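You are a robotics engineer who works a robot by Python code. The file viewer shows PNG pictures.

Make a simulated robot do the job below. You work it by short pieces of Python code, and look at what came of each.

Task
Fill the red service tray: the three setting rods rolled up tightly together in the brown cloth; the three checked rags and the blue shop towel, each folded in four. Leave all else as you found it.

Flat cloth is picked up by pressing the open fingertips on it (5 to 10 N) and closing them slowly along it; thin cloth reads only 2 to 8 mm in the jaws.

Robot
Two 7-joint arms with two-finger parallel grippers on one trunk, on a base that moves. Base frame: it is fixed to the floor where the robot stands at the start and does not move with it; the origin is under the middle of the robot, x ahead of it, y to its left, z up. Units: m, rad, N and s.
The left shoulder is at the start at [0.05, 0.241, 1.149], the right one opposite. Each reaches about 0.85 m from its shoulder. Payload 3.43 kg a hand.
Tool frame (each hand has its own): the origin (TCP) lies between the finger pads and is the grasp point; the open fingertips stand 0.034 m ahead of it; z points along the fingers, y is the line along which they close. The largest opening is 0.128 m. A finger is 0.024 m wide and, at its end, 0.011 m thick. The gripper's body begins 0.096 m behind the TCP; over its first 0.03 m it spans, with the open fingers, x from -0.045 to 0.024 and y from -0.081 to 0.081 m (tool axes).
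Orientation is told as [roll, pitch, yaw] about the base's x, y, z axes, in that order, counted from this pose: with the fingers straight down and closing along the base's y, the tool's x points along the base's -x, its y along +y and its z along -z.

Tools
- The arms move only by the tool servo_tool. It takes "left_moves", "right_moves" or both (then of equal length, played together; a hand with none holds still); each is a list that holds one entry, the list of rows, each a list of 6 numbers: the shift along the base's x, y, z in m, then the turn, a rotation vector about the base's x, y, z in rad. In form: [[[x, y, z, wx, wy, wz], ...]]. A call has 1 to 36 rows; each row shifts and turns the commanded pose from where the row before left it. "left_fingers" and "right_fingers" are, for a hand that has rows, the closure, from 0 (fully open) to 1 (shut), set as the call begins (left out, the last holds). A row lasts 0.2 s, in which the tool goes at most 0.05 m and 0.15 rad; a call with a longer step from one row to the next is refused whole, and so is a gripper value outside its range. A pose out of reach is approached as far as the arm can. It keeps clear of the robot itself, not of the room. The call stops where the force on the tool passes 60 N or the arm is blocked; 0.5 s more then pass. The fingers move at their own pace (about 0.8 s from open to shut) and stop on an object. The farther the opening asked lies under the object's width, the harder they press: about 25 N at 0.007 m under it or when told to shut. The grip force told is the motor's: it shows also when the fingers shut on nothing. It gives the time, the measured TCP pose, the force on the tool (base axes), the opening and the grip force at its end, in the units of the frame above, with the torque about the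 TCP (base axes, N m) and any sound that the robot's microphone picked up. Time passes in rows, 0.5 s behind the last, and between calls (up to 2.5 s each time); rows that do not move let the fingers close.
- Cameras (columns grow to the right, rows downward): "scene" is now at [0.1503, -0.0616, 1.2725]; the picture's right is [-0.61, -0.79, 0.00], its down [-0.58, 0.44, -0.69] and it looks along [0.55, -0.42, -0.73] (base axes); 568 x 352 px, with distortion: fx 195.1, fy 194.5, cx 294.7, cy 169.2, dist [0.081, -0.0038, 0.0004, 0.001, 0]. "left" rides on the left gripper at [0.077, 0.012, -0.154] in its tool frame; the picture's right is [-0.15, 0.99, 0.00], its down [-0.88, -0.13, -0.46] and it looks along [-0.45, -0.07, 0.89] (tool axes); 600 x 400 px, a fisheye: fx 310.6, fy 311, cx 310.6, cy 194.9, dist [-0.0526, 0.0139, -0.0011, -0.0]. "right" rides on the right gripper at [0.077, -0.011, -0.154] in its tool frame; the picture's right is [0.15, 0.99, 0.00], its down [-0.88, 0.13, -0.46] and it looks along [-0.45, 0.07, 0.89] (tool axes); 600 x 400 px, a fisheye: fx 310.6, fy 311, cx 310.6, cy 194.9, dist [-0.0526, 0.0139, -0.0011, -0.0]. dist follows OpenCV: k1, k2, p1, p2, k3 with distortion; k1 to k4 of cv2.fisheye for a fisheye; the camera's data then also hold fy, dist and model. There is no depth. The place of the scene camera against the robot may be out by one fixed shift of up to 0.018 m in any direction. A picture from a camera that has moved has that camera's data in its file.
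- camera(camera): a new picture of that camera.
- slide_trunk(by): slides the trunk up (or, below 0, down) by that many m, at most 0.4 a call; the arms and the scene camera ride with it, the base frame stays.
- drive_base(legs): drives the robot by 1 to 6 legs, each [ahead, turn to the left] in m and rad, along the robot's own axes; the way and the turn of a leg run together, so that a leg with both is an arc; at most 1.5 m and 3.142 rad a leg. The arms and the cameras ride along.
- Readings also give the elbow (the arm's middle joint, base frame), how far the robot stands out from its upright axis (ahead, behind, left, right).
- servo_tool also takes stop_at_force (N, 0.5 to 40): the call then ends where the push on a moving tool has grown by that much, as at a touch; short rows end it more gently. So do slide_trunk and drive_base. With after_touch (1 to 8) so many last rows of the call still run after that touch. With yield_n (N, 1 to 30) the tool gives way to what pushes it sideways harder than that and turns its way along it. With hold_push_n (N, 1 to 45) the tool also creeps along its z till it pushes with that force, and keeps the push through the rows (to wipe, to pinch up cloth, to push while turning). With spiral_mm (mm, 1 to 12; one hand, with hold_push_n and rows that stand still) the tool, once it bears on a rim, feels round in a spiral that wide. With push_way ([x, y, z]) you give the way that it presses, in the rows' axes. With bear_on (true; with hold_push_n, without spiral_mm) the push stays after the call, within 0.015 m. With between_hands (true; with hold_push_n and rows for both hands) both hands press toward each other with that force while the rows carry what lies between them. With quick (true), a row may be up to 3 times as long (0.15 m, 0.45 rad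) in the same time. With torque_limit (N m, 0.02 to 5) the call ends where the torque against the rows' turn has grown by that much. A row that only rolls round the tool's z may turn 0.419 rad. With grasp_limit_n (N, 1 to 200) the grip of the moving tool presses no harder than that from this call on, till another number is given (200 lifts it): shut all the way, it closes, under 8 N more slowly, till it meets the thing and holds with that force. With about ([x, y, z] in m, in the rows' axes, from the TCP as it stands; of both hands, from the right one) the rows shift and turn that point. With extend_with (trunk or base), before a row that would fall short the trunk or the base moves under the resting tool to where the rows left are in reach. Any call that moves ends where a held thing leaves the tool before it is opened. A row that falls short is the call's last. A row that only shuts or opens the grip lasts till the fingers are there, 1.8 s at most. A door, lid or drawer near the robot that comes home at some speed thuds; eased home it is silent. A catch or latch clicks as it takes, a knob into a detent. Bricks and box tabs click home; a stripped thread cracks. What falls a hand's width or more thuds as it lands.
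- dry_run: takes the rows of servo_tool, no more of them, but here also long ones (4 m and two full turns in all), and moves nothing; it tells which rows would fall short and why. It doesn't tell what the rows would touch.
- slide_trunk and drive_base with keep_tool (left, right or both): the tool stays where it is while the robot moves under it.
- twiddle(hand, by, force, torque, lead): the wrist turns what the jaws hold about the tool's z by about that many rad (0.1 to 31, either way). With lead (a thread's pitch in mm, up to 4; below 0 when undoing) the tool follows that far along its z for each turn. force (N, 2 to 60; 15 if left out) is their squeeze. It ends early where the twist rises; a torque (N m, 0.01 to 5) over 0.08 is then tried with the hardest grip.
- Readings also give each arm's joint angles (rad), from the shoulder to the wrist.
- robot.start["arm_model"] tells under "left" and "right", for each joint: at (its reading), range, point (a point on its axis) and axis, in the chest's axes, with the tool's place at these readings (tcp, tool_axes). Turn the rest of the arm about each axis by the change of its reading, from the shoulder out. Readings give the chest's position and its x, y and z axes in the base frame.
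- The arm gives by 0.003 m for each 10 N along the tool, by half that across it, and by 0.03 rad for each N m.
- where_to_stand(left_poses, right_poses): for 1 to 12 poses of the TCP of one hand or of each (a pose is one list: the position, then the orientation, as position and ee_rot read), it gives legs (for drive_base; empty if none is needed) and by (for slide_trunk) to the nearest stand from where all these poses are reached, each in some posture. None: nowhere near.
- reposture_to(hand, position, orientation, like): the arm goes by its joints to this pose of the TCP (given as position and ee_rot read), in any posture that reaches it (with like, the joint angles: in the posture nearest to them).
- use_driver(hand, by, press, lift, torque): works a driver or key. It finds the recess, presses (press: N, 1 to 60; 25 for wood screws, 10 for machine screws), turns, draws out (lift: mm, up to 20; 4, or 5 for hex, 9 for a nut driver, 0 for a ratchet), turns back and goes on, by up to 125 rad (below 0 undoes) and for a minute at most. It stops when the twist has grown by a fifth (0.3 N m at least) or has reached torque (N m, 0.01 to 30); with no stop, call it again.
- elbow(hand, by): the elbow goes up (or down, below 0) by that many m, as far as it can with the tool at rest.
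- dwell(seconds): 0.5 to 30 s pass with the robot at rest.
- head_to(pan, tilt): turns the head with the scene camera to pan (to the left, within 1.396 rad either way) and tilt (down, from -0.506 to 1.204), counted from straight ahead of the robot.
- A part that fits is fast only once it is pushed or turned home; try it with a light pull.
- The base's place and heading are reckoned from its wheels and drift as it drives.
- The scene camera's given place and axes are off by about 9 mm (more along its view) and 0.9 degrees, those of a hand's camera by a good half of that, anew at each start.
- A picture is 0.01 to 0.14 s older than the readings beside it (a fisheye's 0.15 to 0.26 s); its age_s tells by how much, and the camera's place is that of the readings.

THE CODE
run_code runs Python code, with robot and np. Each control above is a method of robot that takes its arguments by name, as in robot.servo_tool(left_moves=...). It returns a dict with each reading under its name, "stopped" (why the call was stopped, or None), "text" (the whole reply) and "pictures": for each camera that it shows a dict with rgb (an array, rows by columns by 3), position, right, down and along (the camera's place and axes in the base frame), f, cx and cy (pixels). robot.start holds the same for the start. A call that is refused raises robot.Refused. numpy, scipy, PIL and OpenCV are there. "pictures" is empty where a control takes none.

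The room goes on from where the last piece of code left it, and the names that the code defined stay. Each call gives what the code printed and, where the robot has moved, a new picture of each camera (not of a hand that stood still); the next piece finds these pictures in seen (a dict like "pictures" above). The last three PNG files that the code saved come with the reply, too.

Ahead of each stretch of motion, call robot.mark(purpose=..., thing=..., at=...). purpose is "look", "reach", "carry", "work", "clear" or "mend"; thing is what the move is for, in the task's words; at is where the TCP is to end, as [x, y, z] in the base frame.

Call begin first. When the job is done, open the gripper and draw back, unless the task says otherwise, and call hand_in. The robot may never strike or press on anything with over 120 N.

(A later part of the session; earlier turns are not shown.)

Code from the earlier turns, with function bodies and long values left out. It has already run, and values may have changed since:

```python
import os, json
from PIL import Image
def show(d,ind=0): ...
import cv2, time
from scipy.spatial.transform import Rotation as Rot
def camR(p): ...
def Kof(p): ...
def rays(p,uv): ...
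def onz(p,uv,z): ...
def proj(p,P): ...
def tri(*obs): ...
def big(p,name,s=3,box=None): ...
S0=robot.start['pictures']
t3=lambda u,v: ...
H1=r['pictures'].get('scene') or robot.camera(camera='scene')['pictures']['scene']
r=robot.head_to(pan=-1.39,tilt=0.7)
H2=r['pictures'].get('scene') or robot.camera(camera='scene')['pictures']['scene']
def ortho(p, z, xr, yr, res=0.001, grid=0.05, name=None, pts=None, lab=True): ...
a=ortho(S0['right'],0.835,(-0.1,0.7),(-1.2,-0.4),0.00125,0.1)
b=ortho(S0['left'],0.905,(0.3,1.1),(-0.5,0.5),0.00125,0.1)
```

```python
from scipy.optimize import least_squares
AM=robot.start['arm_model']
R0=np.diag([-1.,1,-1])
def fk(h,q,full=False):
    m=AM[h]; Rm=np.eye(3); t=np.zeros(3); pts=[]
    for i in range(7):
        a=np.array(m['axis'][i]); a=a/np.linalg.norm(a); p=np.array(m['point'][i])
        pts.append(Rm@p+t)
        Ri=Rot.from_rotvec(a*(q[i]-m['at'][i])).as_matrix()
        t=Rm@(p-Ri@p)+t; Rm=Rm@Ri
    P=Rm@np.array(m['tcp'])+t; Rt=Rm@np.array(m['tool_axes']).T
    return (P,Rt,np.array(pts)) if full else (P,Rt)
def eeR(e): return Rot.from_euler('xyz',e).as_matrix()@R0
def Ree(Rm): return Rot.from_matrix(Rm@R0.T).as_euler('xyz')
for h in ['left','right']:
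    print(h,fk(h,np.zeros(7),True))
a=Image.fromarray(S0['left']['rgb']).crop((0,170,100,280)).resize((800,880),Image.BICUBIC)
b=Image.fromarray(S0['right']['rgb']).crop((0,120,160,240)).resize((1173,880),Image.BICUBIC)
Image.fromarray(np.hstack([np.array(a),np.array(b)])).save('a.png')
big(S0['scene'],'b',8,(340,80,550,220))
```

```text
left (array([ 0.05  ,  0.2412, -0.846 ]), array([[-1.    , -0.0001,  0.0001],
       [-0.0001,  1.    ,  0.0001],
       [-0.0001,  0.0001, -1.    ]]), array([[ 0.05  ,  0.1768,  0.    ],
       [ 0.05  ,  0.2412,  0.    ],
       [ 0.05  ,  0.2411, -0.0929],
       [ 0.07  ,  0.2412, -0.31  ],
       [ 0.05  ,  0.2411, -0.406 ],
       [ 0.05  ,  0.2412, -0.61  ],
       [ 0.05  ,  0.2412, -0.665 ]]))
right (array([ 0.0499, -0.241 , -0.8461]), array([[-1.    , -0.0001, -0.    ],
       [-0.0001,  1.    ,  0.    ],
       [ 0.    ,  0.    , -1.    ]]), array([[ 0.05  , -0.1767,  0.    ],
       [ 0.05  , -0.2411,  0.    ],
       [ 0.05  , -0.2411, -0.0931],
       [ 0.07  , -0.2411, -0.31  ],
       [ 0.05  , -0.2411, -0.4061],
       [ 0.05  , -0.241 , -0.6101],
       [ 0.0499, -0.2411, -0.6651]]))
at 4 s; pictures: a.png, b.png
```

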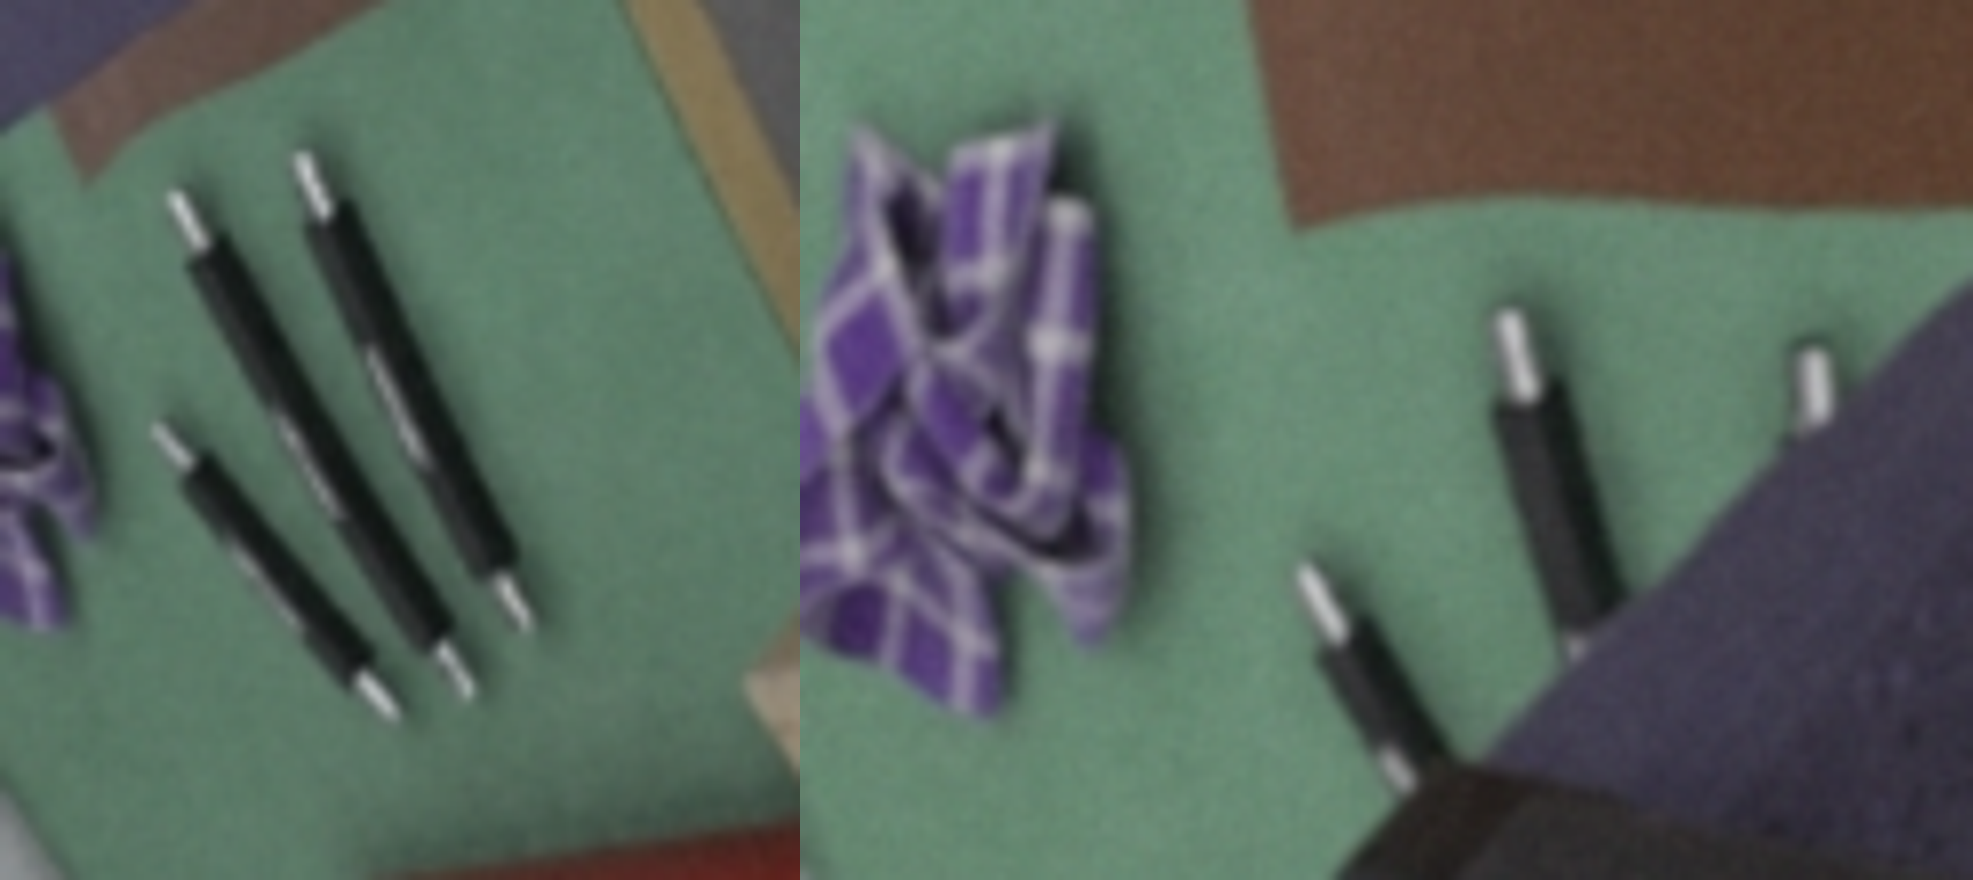

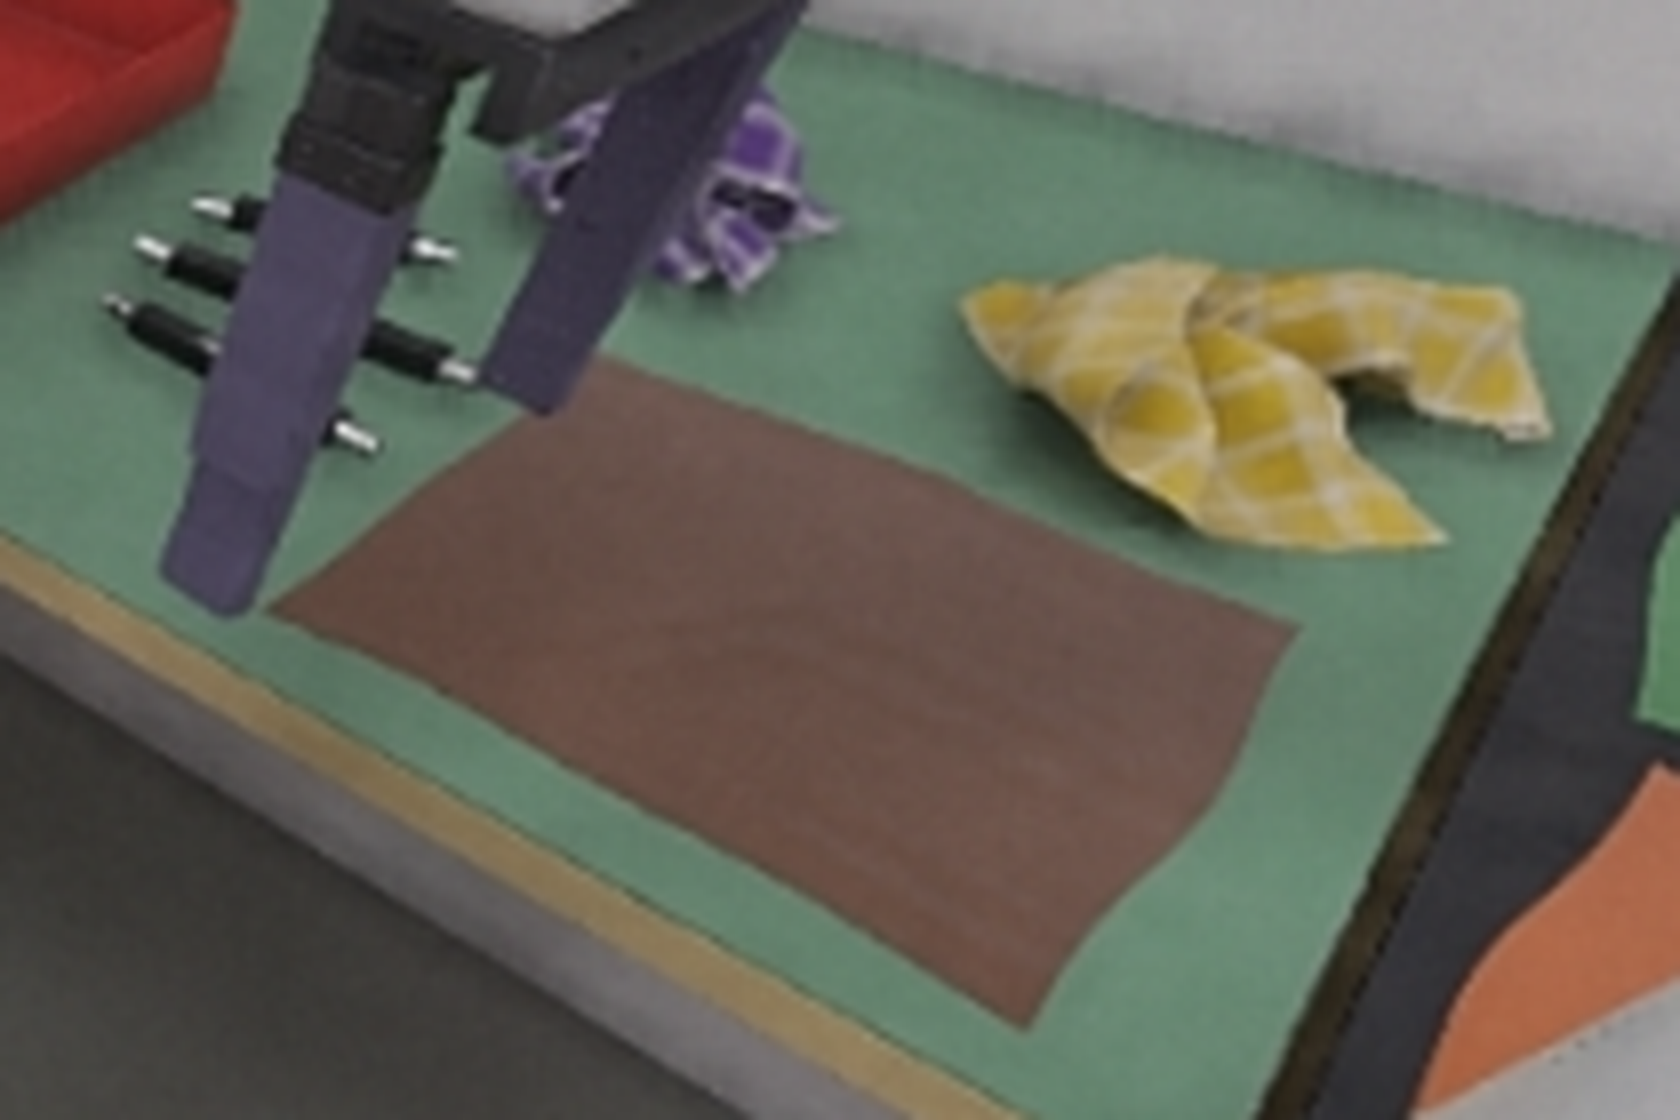

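```python
for nm,uv in [('FR',(1355,165)),('FR2',(1250,150)),('FL',(1575,250)),('FL2',(1490,215)),('RR',(1170,52))]:
    print(nm,onz(S0['right'],t3(*uv),0.07))
print(onz(S0['left'],[t3(760,40),t3(880,18)],0.07))
print('shelf edge',onz(S0['left'],[t3(690,435),t3(1200,297),t3(1700,228)],0.25), tri((S0['left'],t3(690,435)),(S0['right'],t3(942,466))))
# correspondences (3x px)
C={'brownNL':[('scene',1121,468),('right',650,452),('left',187,492)],
   'brownNR':[('scene',1408,625),('left',76,130)],
   'brownFL':[('right',203,454),('left',33,578),('H2',773,408)],
   'rod1a':[('scene',1162,408),('right',415,502),('left',114,567),('H2',730,465)],
   'rod1b':[('scene',1059,353),('left',198,746)],
   'rod2a':[('scene',1200,381),('right',290,487),('left',66,581)],
   'rod2b':[('scene',1072,331),('left',178,771)],
   'rod3a':[('scene',1192,336),('right',206,591),('left',59,669)],
   'rod3b':[('scene',1094,317),('left',149,779),('H2',632,408)],
   'blueNL':[('scene',354,671),('right',1704,880),('left',1330,632),('H1',1062,637)],
   'blueNR':[('left',703,788),('H1',1596,811),('H2',164,777)],
   'knot1':[('scene',114,838),('left',1526,530),('H1',933,615)],
   'knot2':[('scene',787,416),('left',616,821),('H2',235,693)],
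   'knot3':[('left',1766,459),('H1',746,552)],
   'tray':[('scene',1108,241),('left',113,877)],
   'shelf':[('left',690,435),('right',942,466),('scene',884,668)],
   }
PP={'scene':S0['scene'],'left':S0['left'],'right':S0['right'],'H1':H1,'H2':H2}
def adj(p,w,t,sh=np.zeros(3)):
    q=dict(p); Rc=camR(p); Rn=Rot.from_rotvec(w).as_matrix()@Rc
    q['right'],q['down'],q['along']=Rn; q['position']=np.array(p['position'])+Rc.T@t+sh; return q
def mk(x):
    return {k:(adj(p,x[0:3],x[3:6],x[6:9]) if k in('scene','H1','H2') else adj(p,x[9:12],x[12:15]) if k=='left' else adj(p,x[15:18],x[18:21])) for k,p in PP.items()}
names=list(C)
X0=np.array([tri(*[(PP[c],t3(u,v)) for c,u,v in C[n]])[0] for n in names])
sig=np.r_[[0.009]*3,[0.006]*3,[0.009]*3,[0.005]*3,[0.003]*3,[0.005]*3,[0.003]*3]
def res(x):
    Q=mk(x); X=x[21:].reshape(-1,3); r=[x[:21]/sig]
    for i,n in enumerate(names):
        for c,u,v in C[n]: r.append((proj(Q[c],X[i])[0]-t3(u,v))/0.6)
    return np.concatenate(r)
s=least_squares(res,np.r_[np.zeros(21),X0.ravel()],loss='soft_l1')
print(s.x[:21].reshape(-1,3),s.cost)
for n,X in zip(names,s.x[21:].reshape(-1,3)): print(n,X)
CAL0=s.x[:21].copy()
Q=mk(s.x)
# check fingertips
im=cv2.resize(S0['scene']['rgb'],None,fx=3,fy=3,interpolation=cv2.INTER_CUBIC)
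for h in['left','right']:
    P=np.array(robot.start[h+'_position']); Rt=eeR(robot.start[h+'_ee_rot'])
    T=np.array([[sx*0.012,sy*yy,0.034] for sx in(-1,1) for sy in(-1,1) for yy in(0.064,0.075)])@Rt.T+P
    for cam,col in((S0['scene'],(255,0,0)),(Q['scene'],(0,255,0))):
        for u,v in proj(cam,T): cv2.circle(im,(int(u*3+1),int(v*3+1)),2,col,-1)
Image.fromarray(im[300:720,350:1300]).resize((1900,840)).save('a.png')
```

```text
FR [[0.1294 0.07   0.07  ]]
FR2 [[ 0.1509 -0.0718  0.07  ]]
FL [[0.127 0.454 0.07 ]]
FL2 [[0.1295 0.2887 0.07  ]]
RR [[ 0.055 -0.19   0.07 ]]
[[ 0.1094 -0.237   0.07  ]
 [ 0.1095 -0.0885  0.07  ]]
shelf edge [[ 0.5578 -0.3668  0.25  ]
 [ 0.4797  0.2155  0.25  ]
 [ 0.3896  1.0059  0.25  ]] (array([ 0.5698, -0.3818,  0.2027]), [0.0009, 0.0009])
[[ 0.0207  0.0032  0.0029]
 [ 0.0004  0.0043 -0.0002]
 [-0.0008  0.007  -0.0066]
 [ 0.0029 -0.0037 -0.0026]
 [-0.0004 -0.0013 -0.0005]
 [ 0.0028 -0.0002 -0.0041]
 [-0.0006  0.0017 -0.    ]] 12.6914023762947
brownNL [ 0.365  -0.5395  0.8145]
brownNR [ 0.1026 -0.5669  0.8141]
brownFL [ 0.3872 -0.7995  0.8158]
rod1a [ 0.3978 -0.6537  0.8202]
rod1b [ 0.5496 -0.6479  0.8232]
rod2a [ 0.3964 -0.7284  0.824 ]
rod2b [ 0.5731 -0.6994  0.8227]
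rod3a [ 0.4669 -0.8129  0.8215]
rod3b [ 0.5784 -0.7488  0.8248]
blueNL [0.5138 0.1065 0.8882]
blueNR [ 0.552  -0.199   0.8942]
knot1 [0.4713 0.2054 0.8953]
knot2 [ 0.5704 -0.2528  0.8934]
knot3 [0.4501 0.4    0.8927]
tray [ 0.6614 -0.8613  0.8668]
shelf [ 0.5755 -0.3801  0.1981]
at 4 s; pictures: a.png
```

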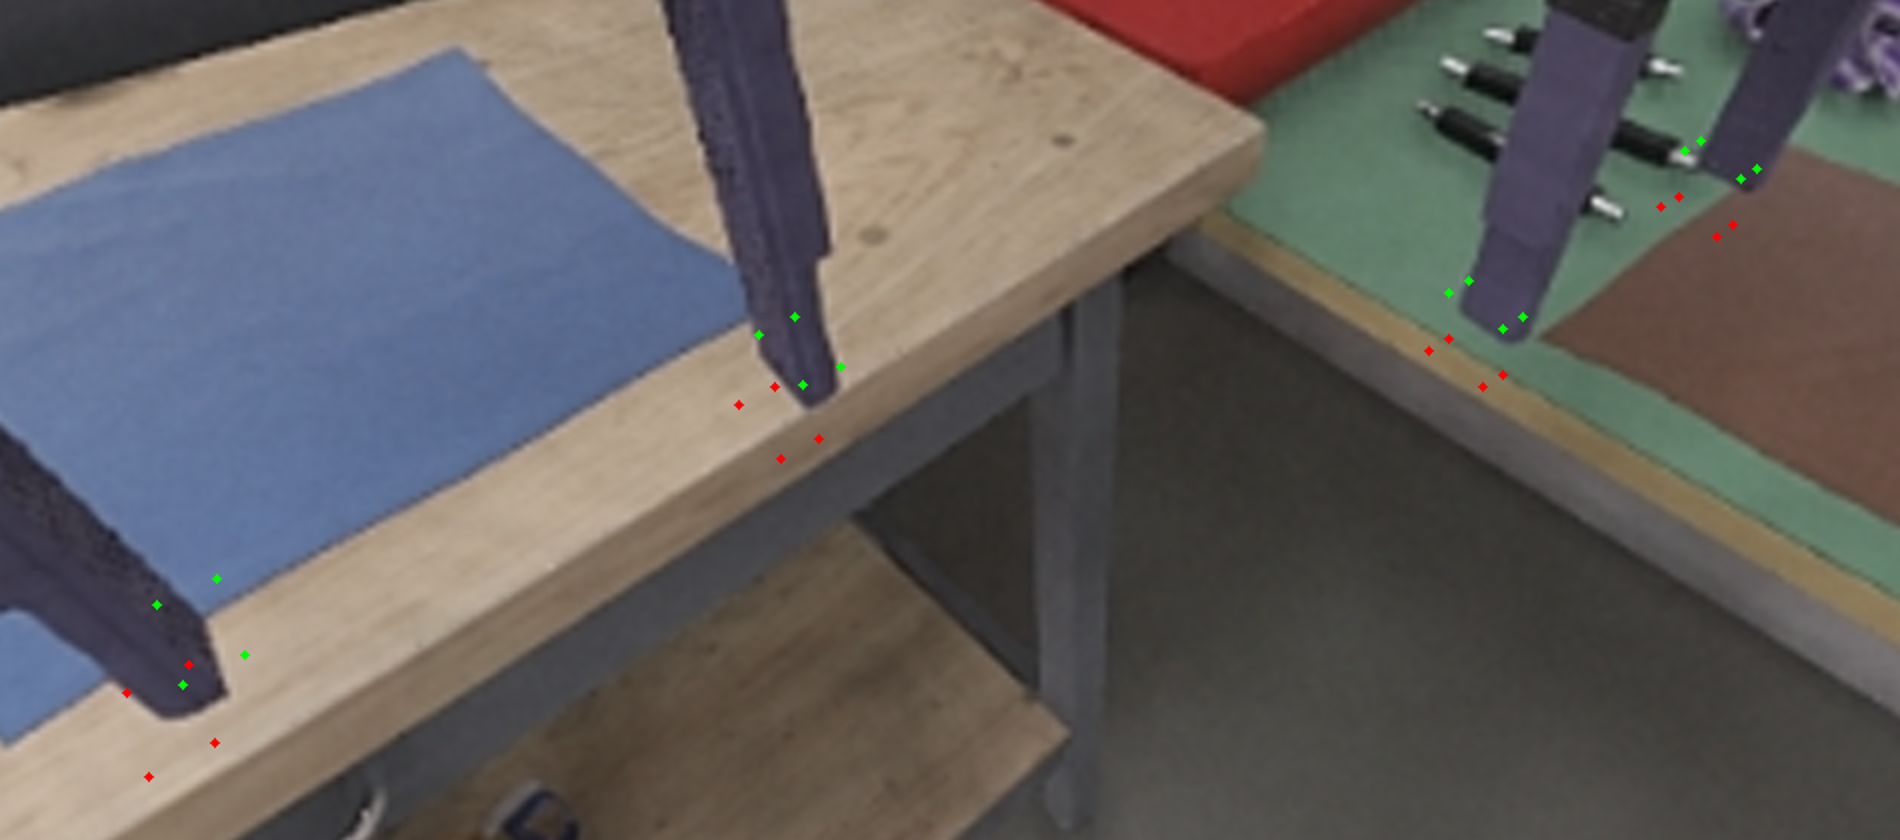

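```python
outs=[]
for h in['left','right']:
    P=np.array(robot.start[h+'_position']); Rt=eeR(robot.start[h+'_ee_rot']); row=[]
    for sy in(-1,1):
        T=np.array([[sx*0.012,sy*yy,zz] for sx in(-1,1) for yy in(0.064,0.075) for zz in(0.034,)])@Rt.T+P
        c=proj(S0[h],T).mean(0).astype(int); x0,y0=c[0]-40,c[1]-30
        im=cv2.resize(S0[h]['rgb'][y0:y0+70,x0:x0+80],None,fx=10,fy=10,interpolation=cv2.INTER_CUBIC)
        im=np.clip(im*1.5,0,255).astype(np.uint8)
        for cam,col in((S0[h],(255,0,0)),(Q[h],(0,255,0))):
            for u,v in proj(cam,T): cv2.circle(im,(int((u-x0+.5)*10),int((v-y0+.5)*10)),4,col,-1)
        print(h,sy,x0,y0); row.append(im)
    outs.append(np.hstack(row))
Image.fromarray(np.vstack(outs)).save('a.png')
```

```text
left -1 171 155
left 1 372 128
right -1 167 127
right 1 368 155
at 4 s; pictures: a.png
```

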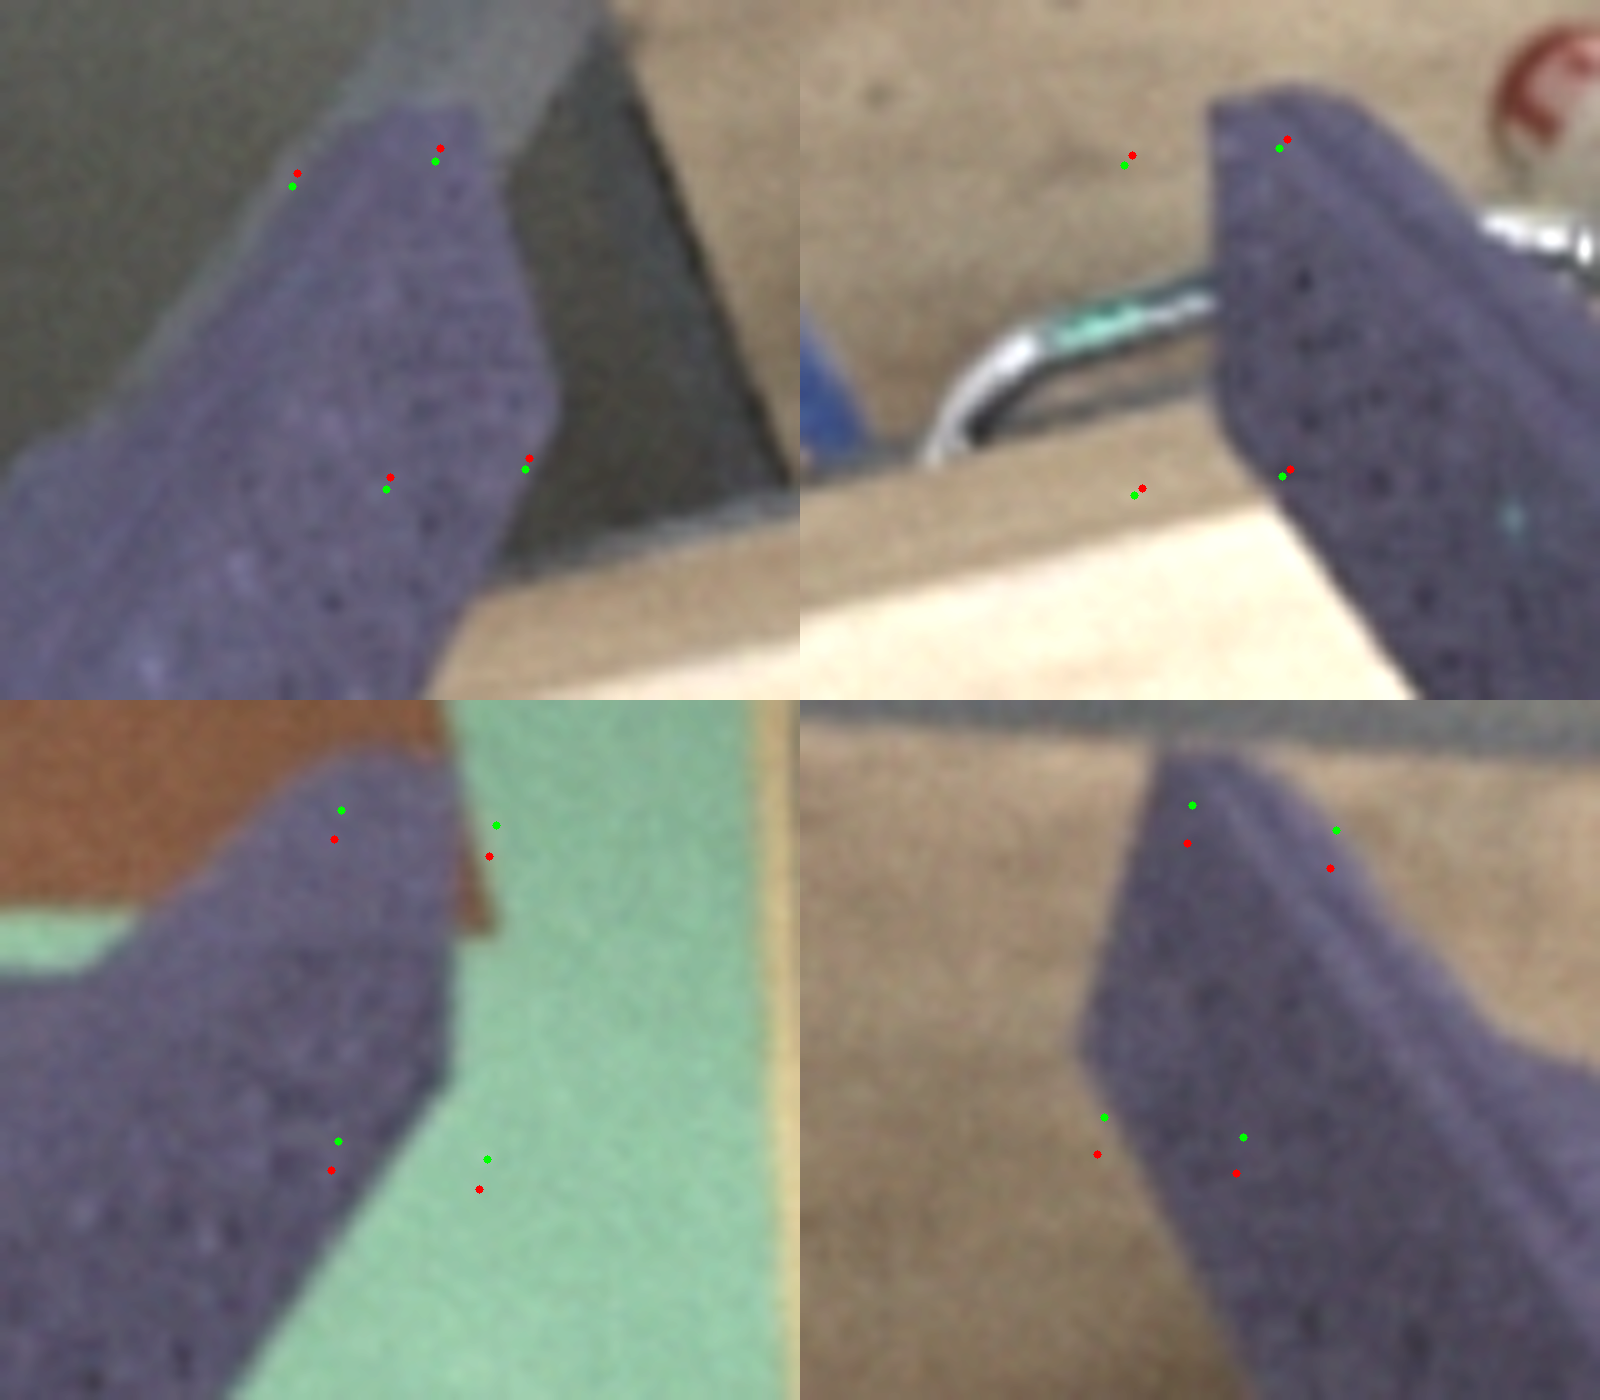

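```python
FT=[] # (cam,hand,sx,sy,outer,u,v)
def z10(x0,y0,u,v): return (x0+u/10-.5,y0+v/10-.5)
for h,sy,x0,y0,a,b in [('left',-1,171,155,(476,100),(562,405)),('left',1,372,128,(408,100),(416,420)),('right',-1,167,127,(456,50),(452,385)),('right',1,368,155,(356,45),(276,345))]:
    FT+= [(h,h,1,sy,0)+z10(x0,y0,*a),(h,h,-1,sy,0)+z10(x0,y0,*b)]
sc=lambda u,v:t3(350+u/2,300+v/2)
FT+=[('scene','left',-1,-1,0)+sc(760,347),('scene','left',1,-1,0)+sc(810,408),('scene','left',1,1,0)+sc(229,696),
     ('scene','right',1,1,0)+sc(1534,332),('scene','right',-1,-1,0)+sc(1700,168),('scene','right',1,-1,0)+sc(1748,193)]
sig2=np.array([0.002,0.0015,0.0015,0.001])
def res2(x):
    Q=mk(x); g=x[21:25]; X=x[25:].reshape(-1,3); r=[x[:21]/sig,g/sig2]
    for i,n in enumerate(names):
        for c,u,v in C[n]: r.append((proj(Q[c],X[i])[0]-t3(u,v))/0.6)
    for c,h,sx,sy,o,u,v in FT:
        P=np.array(robot.start[h+'_position'])+eeR(robot.start[h+'_ee_rot'])@np.array([g[0]+sx*(0.012+g[1]),sy*(0.064+g[3]),0.034+g[2]])
        r.append((proj(Q[c],P)[0]-(u,v))/0.8)
    return np.concatenate(r)
s2=least_squares(res2,np.r_[s.x[:21],np.zeros(4),s.x[21:]],loss='soft_l1')
print(s2.x[:21].reshape(-1,3),s2.x[21:25],s2.cost, res2(s2.x)[-28:])
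for n,X in zip(names,s2.x[25:].reshape(-1,3)): print(n,X)
CAL=s2.x[:21].copy(); Q=mk(CAL)
e=onz(Q['left'],[t3(281,766),t3(680,672),t3(1200,533),t3(1790,395)],0.895); print(e, np.polyfit(e[:,1],e[:,0],1))
e=onz(Q['right'],[t3(738,10),t3(738,400),t3(765,760)],0.818); print(e, np.polyfit(e[:,0],e[:,1],1))
print('tray rim',onz(Q['scene'],[t3(1108,241),t3(933,179),t3(775,244),t3(950,337)],0.867))
print('tray rim',onz(Q['H2'],[t3(369,324),t3(109,467),t3(475,481)],0.867))
print('tray floor',onz(Q['scene'],[t3(932,207)],0.822),onz(Q['H2'],[t3(385,355)],0.822))
```

```text
[[ 0.0207 -0.0001  0.0026]
 [-0.0012  0.0067 -0.0017]
 [ 0.0073  0.0011 -0.0067]
 [ 0.0039 -0.0031 -0.0033]
 [-0.0049  0.0011  0.0015]
 [ 0.0056 -0.0016 -0.0037]
 [ 0.0019  0.0044 -0.0016]] [ 0.0019 -0.0003  0.0003  0.0007] 20.733836429304475 [ 0.1475 -0.1579  0.2427  0.0905 -0.3484 -0.1961 -0.3926  0.5336  0.1641  1.0743 -0.4965 -0.2742  0.5299 -0.7199  0.0619 -0.1056  0.6787  1.8052
 -0.6251 -0.1587 -0.3002 -0.4841 -0.3718  0.0959 -0.6511 -0.9425  0.8928 -0.3353]
brownNL [ 0.3655 -0.5347  0.8224]
brownNR [ 0.1082 -0.5626  0.8211]
brownFL [ 0.3877 -0.7914  0.8228]
rod1a [ 0.3979 -0.6473  0.8277]
rod1b [ 0.5463 -0.6406  0.8317]
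rod2a [ 0.3965 -0.7211  0.8313]
rod2b [ 0.5695 -0.6916  0.8309]
rod3a [ 0.4657 -0.8037  0.8295]
rod3b [ 0.5743 -0.7392  0.8334]
blueNL [0.5094 0.0976 0.8985]
blueNR [ 0.5475 -0.2005  0.9027]
knot1 [0.47   0.1947 0.9026]
knot2 [ 0.5659 -0.2529  0.9014]
knot3 [0.4497 0.3851 0.8996]
tray [ 0.6565 -0.8518  0.8737]
shelf [ 0.571  -0.3772  0.2243]
[[ 0.5237 -0.4744  0.895 ]
 [ 0.488  -0.1948  0.895 ]
 [ 0.4542  0.0327  0.895 ]
 [ 0.4145  0.4071  0.895 ]] [-0.125   0.4629]
[[ 0.1864 -0.5174  0.818 ]
 [ 0.341  -0.5002  0.818 ]
 [ 0.5166 -0.4786  0.818 ]] [ 0.1178 -0.5397]
tray rim [[ 0.6671 -0.8681  0.867 ]
 [ 1.019  -0.825   0.867 ]
 [ 0.9665 -0.4694  0.867 ]
 [ 0.6172 -0.5115  0.867 ]]
tray rim [[ 1.0217 -0.8261  0.867 ]
 [ 0.9752 -0.4716  0.867 ]
 [ 0.6219 -0.5181  0.867 ]]
tray floor [[ 1.0163 -0.8244  0.822 ]] [[ 1.0175 -0.8172  0.822 ]]
at 4 s; pictures: none, as the robot has not moved
```

```python
TH=0.12-np.pi/2
def Rz(a): return Rot.from_euler('z',a).as_matrix()
def Ry(a): return Rot.from_euler('y',a).as_matrix()
def Rx(a): return Rot.from_euler('x',a).as_matrix()
W=Rz(TH)   # work -> base
ST=dict(robot.start)
def upd(r):
    for k,v in r.items():
        if k not in('pictures',): ST[k]=v
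    return r
upd(r)
def pos(h): return W.T@np.array(ST[h+'_position'])
def ori(h): return W.T@eeR(ST[h+'_ee_rot'])
def frc(h): return W.T@np.array(ST[h+'_force'])
def O(yaw=0,tilt=0,tdir=0):
    # yaw: deg about z from default (camera behind); then fingers tilted by tilt deg toward heading tdir
    a=np.radians(tdir); ax=np.array([np.sin(a),-np.cos(a),0])
    return Rot.from_rotvec(ax*np.radians(tilt)).as_matrix()@Rz(np.radians(yaw))@R0
def cal(p,name):
    x=CAL; hd=ST['robot x, y, heading'][2]
    q=adj(p,x[0:3],x[3:6],Rz(hd)@x[6:9]) if name=='scene' else adj(p,x[9:12],x[12:15]) if name=='left' else adj(p,x[15:18],x[18:21])
    for k in('position','right','down','along'): q[k]=W.T@np.array(q[k])
    q['raw']=p; q['name']=name; q['hd']=hd
    return q
def snap(*ns):
    o=[]
    for n in ns:
        rr=robot.camera(camera=n); upd(rr); o.append(cal(rr['pictures'][n],n))
    return o if len(o)>1 else o[0]
def chest(): return W.T@np.array(ST['chest position']), W.T@np.array(ST['chest axes']).T
RNG={h:np.array(AM[h]['range']) for h in AM}
def ik(h,P,Rt,q0,ch=None,wq=0.02):
    c,Rc=ch or chest(); Pl=Rc.T@(np.array(P)-c); Rl=Rc.T@Rt
    lo,hi=RNG[h][:,0]+0.03,RNG[h][:,1]-0.03; q0=np.clip(q0,lo+1e-4,hi-1e-4)
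    def f(q):
        p,R_=fk(h,q); return np.r_[(p-Pl)*10,Rot.from_matrix(R_@Rl.T).as_rotvec()*2,(q-q0)*wq]
    s=least_squares(f,q0,bounds=(lo,hi),max_nfev=60); p,R_,pts=fk(h,s.x,True)
    return s.x,np.linalg.norm(p-Pl),np.linalg.norm(Rot.from_matrix(R_@Rl.T).as_rotvec()),c+Rc@pts[3]
def ikchain(h,poses,q0=None,ch=None):
    q=np.array(ST[h+'_joint angles']) if q0 is None else q0
    for P,Rt in poses:
        q,ep,er,el=ik(h,P,Rt,q,ch); print(h,np.round(P,3),'q',np.round(q,2),'err %.3f %.3f'%(ep,er),'elbow',np.round(el,2))
    return q
ch=(np.array([0.2,0.14,1.2]),np.eye(3))
ikchain('left',[((0.69,0.39,0.85),O(-90)),((0.83,0.42,0.85),O(-65,15,10)),((0.68,0.17,0.85),O(-90)),((0.585,0.24,0.855),O(-90)),((0.70,0.65,0.86),O(-60,15,35)),((0.85,0.65,0.86),O(-60,40,25)),((0.66,0.83,0.86),O(-30,35,50)),((0.85,0.83,0.86),O(-45,55,40))],ch=ch)
ikchain('right',[((0.585,0.10,0.855),O(90)),((0.72,0.10,0.855),O(90)),((0.66,0.17,0.9),O(135,45,0)),((0.66,0.17,0.86),O(180,78,0)),((0.85,0.17,0.86),O(180,78,0))],ch=ch)
```

```text
left [0.69 0.39 0.85] q [ 1.93  0.57 -2.54  1.96 -2.01  0.8  -2.97] err 0.032 0.372 elbow [0.51 0.54 1.28]
left [0.83 0.42 0.85] q [ 1.83  0.47 -2.54  1.46 -1.81  0.62 -2.97] err 0.018 0.232 elbow [0.53 0.51 1.26]
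left [0.68 0.17 0.85] q [ 1.91  0.03 -2.41  1.71 -1.57  0.71 -2.97] err 0.020 0.255 elbow [0.55 0.38 1.29]
left [0.585 0.24  0.855] q [ 2.06  0.14 -2.53  2.04 -1.57  0.61 -2.97] err 0.009 0.109 elbow [0.53 0.41 1.33]
left [0.7  0.65 0.86] q [ 1.9   1.11 -2.54  1.76 -2.26  0.86 -2.97] err 0.029 0.336 elbow [0.4  0.65 1.23]
left [0.85 0.65 0.86] q [ 1.74  0.82 -2.54  1.24 -2.29  0.45 -2.97] err 0.005 0.074 elbow [0.47 0.6  1.22]
left [0.66 0.83 0.86] q [ 1.9   1.37 -2.54  1.45 -2.32  0.69 -2.97] err 0.008 0.098 elbow [0.32 0.68 1.21]
left [0.85 0.83 0.86] q [ 1.44  0.79 -2.5   0.63 -2.17  0.24 -2.97] err 0.000 0.000 elbow [0.47 0.59 1.15]
right [0.585 0.1   0.855] q [ 1.    0.34 -1.28  1.82  1.06 -1.76 -0.22] err 0.000 0.000 elbow [ 0.5  -0.19  1.04]
right [0.72  0.1   0.855] q [ 1.15  0.17 -1.25  1.22  1.09 -1.64 -0.61] err 0.000 0.000 elbow [ 0.53 -0.14  1.08]
right [0.66 0.17 0.9 ] q [ 1.24  0.14 -1.72  1.9   0.43 -1.68 -0.57] err 0.000 0.000 elbow [ 0.54 -0.13  1.1 ]
right [0.66 0.17 0.86] q [ 1.26 -0.15 -2.34  1.68  0.03 -1.86 -0.8 ] err 0.000 0.000 elbow [ 0.54 -0.04  1.09]
right [0.85 0.17 0.86] q [ 1.31 -0.15 -2.31  1.09  0.06 -1.23 -0.86] err 0.000 0.000 elbow [ 0.54 -0.04  1.11]
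at 4 s; pictures: none, as the robot has not moved
```

```python
def mark(purpose,thing,at): robot.mark(purpose=purpose,thing=thing,at=[round(float(v),4) for v in W@np.array(at,float)])
def stat(r=None):
    if r is not None and r.get('stopped'): print('STOPPED',r['stopped'])
    if r is not None:
        known=('t:','left_','right_','trunk travel','robot x','stands out','chest ','head pan')
        ex=[l for l in r['text'].split('\n') if not l.startswith(known)]
        if ex: print('  |',' / '.join(ex))
    for h in('left','right'):
        Rt=ori(h); print(' ',h[0],np.round(pos(h),4),'z',np.round(Rt[:,2],2),'y',np.round(Rt[:,1],2),'F',np.round(frc(h),1),'gap',ST[h+'_finger_gap'],ST[h+'_gripper_force'],'q',np.round(ST[h+'_joint angles'],2))
mark('reach','the three setting rods and the brown cloth',[0.55,0.10,1.14])
r=upd(robot.slide_trunk(by=0.06)); stat(r)
r=upd(robot.drive_base(legs=[[0.18*1.454,-1.454]])); stat(r)
r=upd(robot.head_to(pan=0.25,tilt=0.8)); print(r['text'])
A1,A1l,A1r=snap('scene','left','right'); big(A1,'a')
print(chest())
```

```text
l [0.1048 0.3578 1.1366] z [ 0.  0. -1.] y [-0.99  0.12  0.  ] F [ 1.7 -0.  -1. ] gap 0.1281 0.1 q [ 1.94  0.04 -1.45  1.53 -1.2   1.71 -1.6 ]
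  r [0.4644 0.2534 1.0701] z [-0. -0. -1.] y [-0.99  0.12  0.  ] F [-0.8 -0.8  0.3] gap 0.1281 0.0 q [ 0.51  1.85 -0.33  2.12  1.88 -1.61  0.44]
  | cut short: leg 1
  l [0.5444 0.0858 1.1373] z [ 0.  0. -1.] y [0.02 1.   0.  ] F [ 1.4 -1.5 -0.2] gap 0.1281 0.1 q [ 1.94  0.04 -1.45  1.53 -1.2   1.71 -1.6 ]
  r [ 0.475  -0.282   1.0709] z [ 0.  0. -1.] y [0.03 1.   0.  ] F [-0.6  1.3  0.1] gap 0.1281 0.0 q [ 0.51  1.85 -0.32  2.12  1.88 -1.61  0.44]
t: 11.5
left_position: [0.1501, -0.5305, 1.1373]
left_ee_rot: [0.0, 0.0, -1.475]
left_force: [-1.4, -1.8, -0.1]
left_torque: [0.18, -0.18, -0.12]
left_finger_gap: 0.1281
left_gripper_force: 0.2
left_joint angles: [1.939, 0.042, -1.452, 1.529, -1.204, 1.71, -1.604]
left_elbow: [0.441, -0.474, 1.324]
right_position: [-0.2234, -0.5053, 1.0706]
right_ee_rot: [0.0, 0.0, -1.477]
right_force: [1.2, 0.7, 0.1]
right_torque: [-0.09, 0.39, 0.07]
right_finger_gap: 0.1281
right_gripper_force: 0.0
right_joint angles: [0.508, 1.847, -0.323, 2.117, 1.88, -1.613, 0.44]
right_elbow: [-0.359, -0.238, 1.288]
trunk travel left (down, up): [-0.382, 0.02]
robot x, y, heading: [0.1763, -0.1614, -1.477]
stands out: [0.42, 0.28, 0.3, 0.61]
chest position: [0.1767, -0.1586, 1.2103]
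chest axes: [[0.0939, -0.9956, 0.0], [0.9956, 0.0939, 0.0], [0.0, 0.0, 1.0]]
head pan, tilt: [0.251, 0.801]
(array([0.1786, 0.1564, 1.2103]), array([[ 0.9997,  0.026 ,  0.    ],
       [-0.026 ,  0.9997,  0.    ],
       [ 0.    ,  0.    ,  1.    ]]))
at 12 s; pictures: scene, right, left, a.png
```

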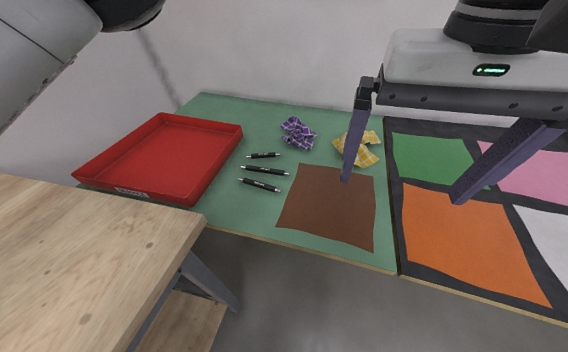

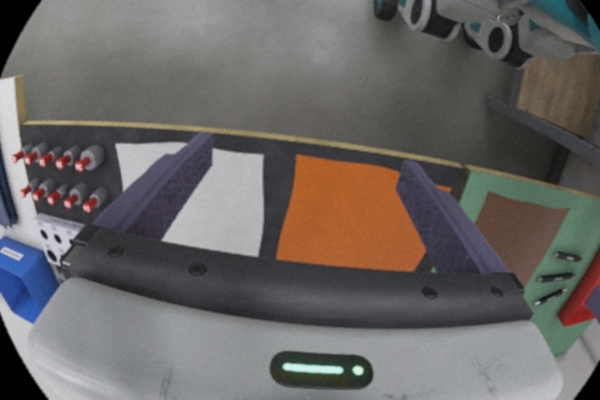

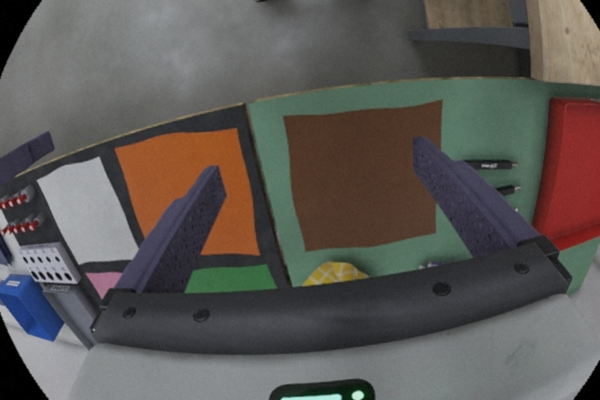

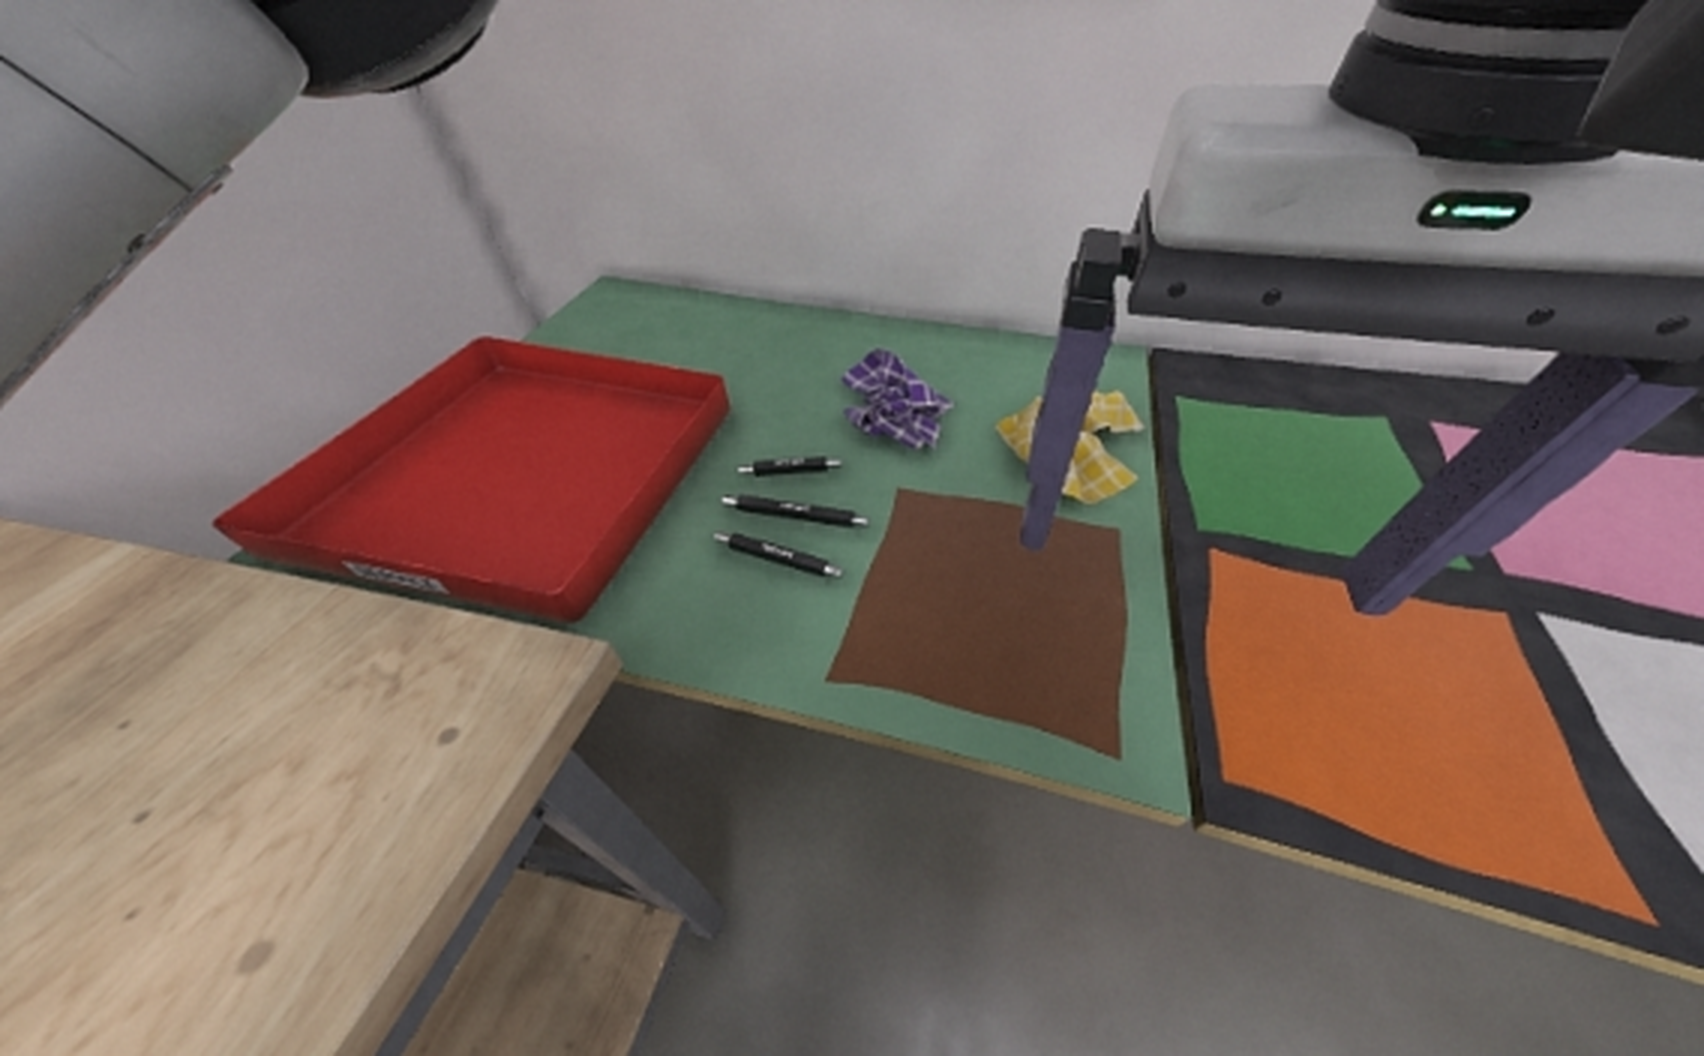

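```python
ZG=0.821
a=ortho(A1,ZG+0.005,(0.5,1.2),(-0.05,0.65),0.001,0.05)
b=ortho(A1l,ZG+0.005,(0.5,1.2),(-0.05,0.65),0.001,0.05)
Image.fromarray(np.hstack([a,b])).save('a.png')
big(A1l,'b',6,(270,80,560,300))
big(A1,'c',9,(225,105,395,265))
```

```text
at 12 s; pictures: a.png, b.png, c.png
```

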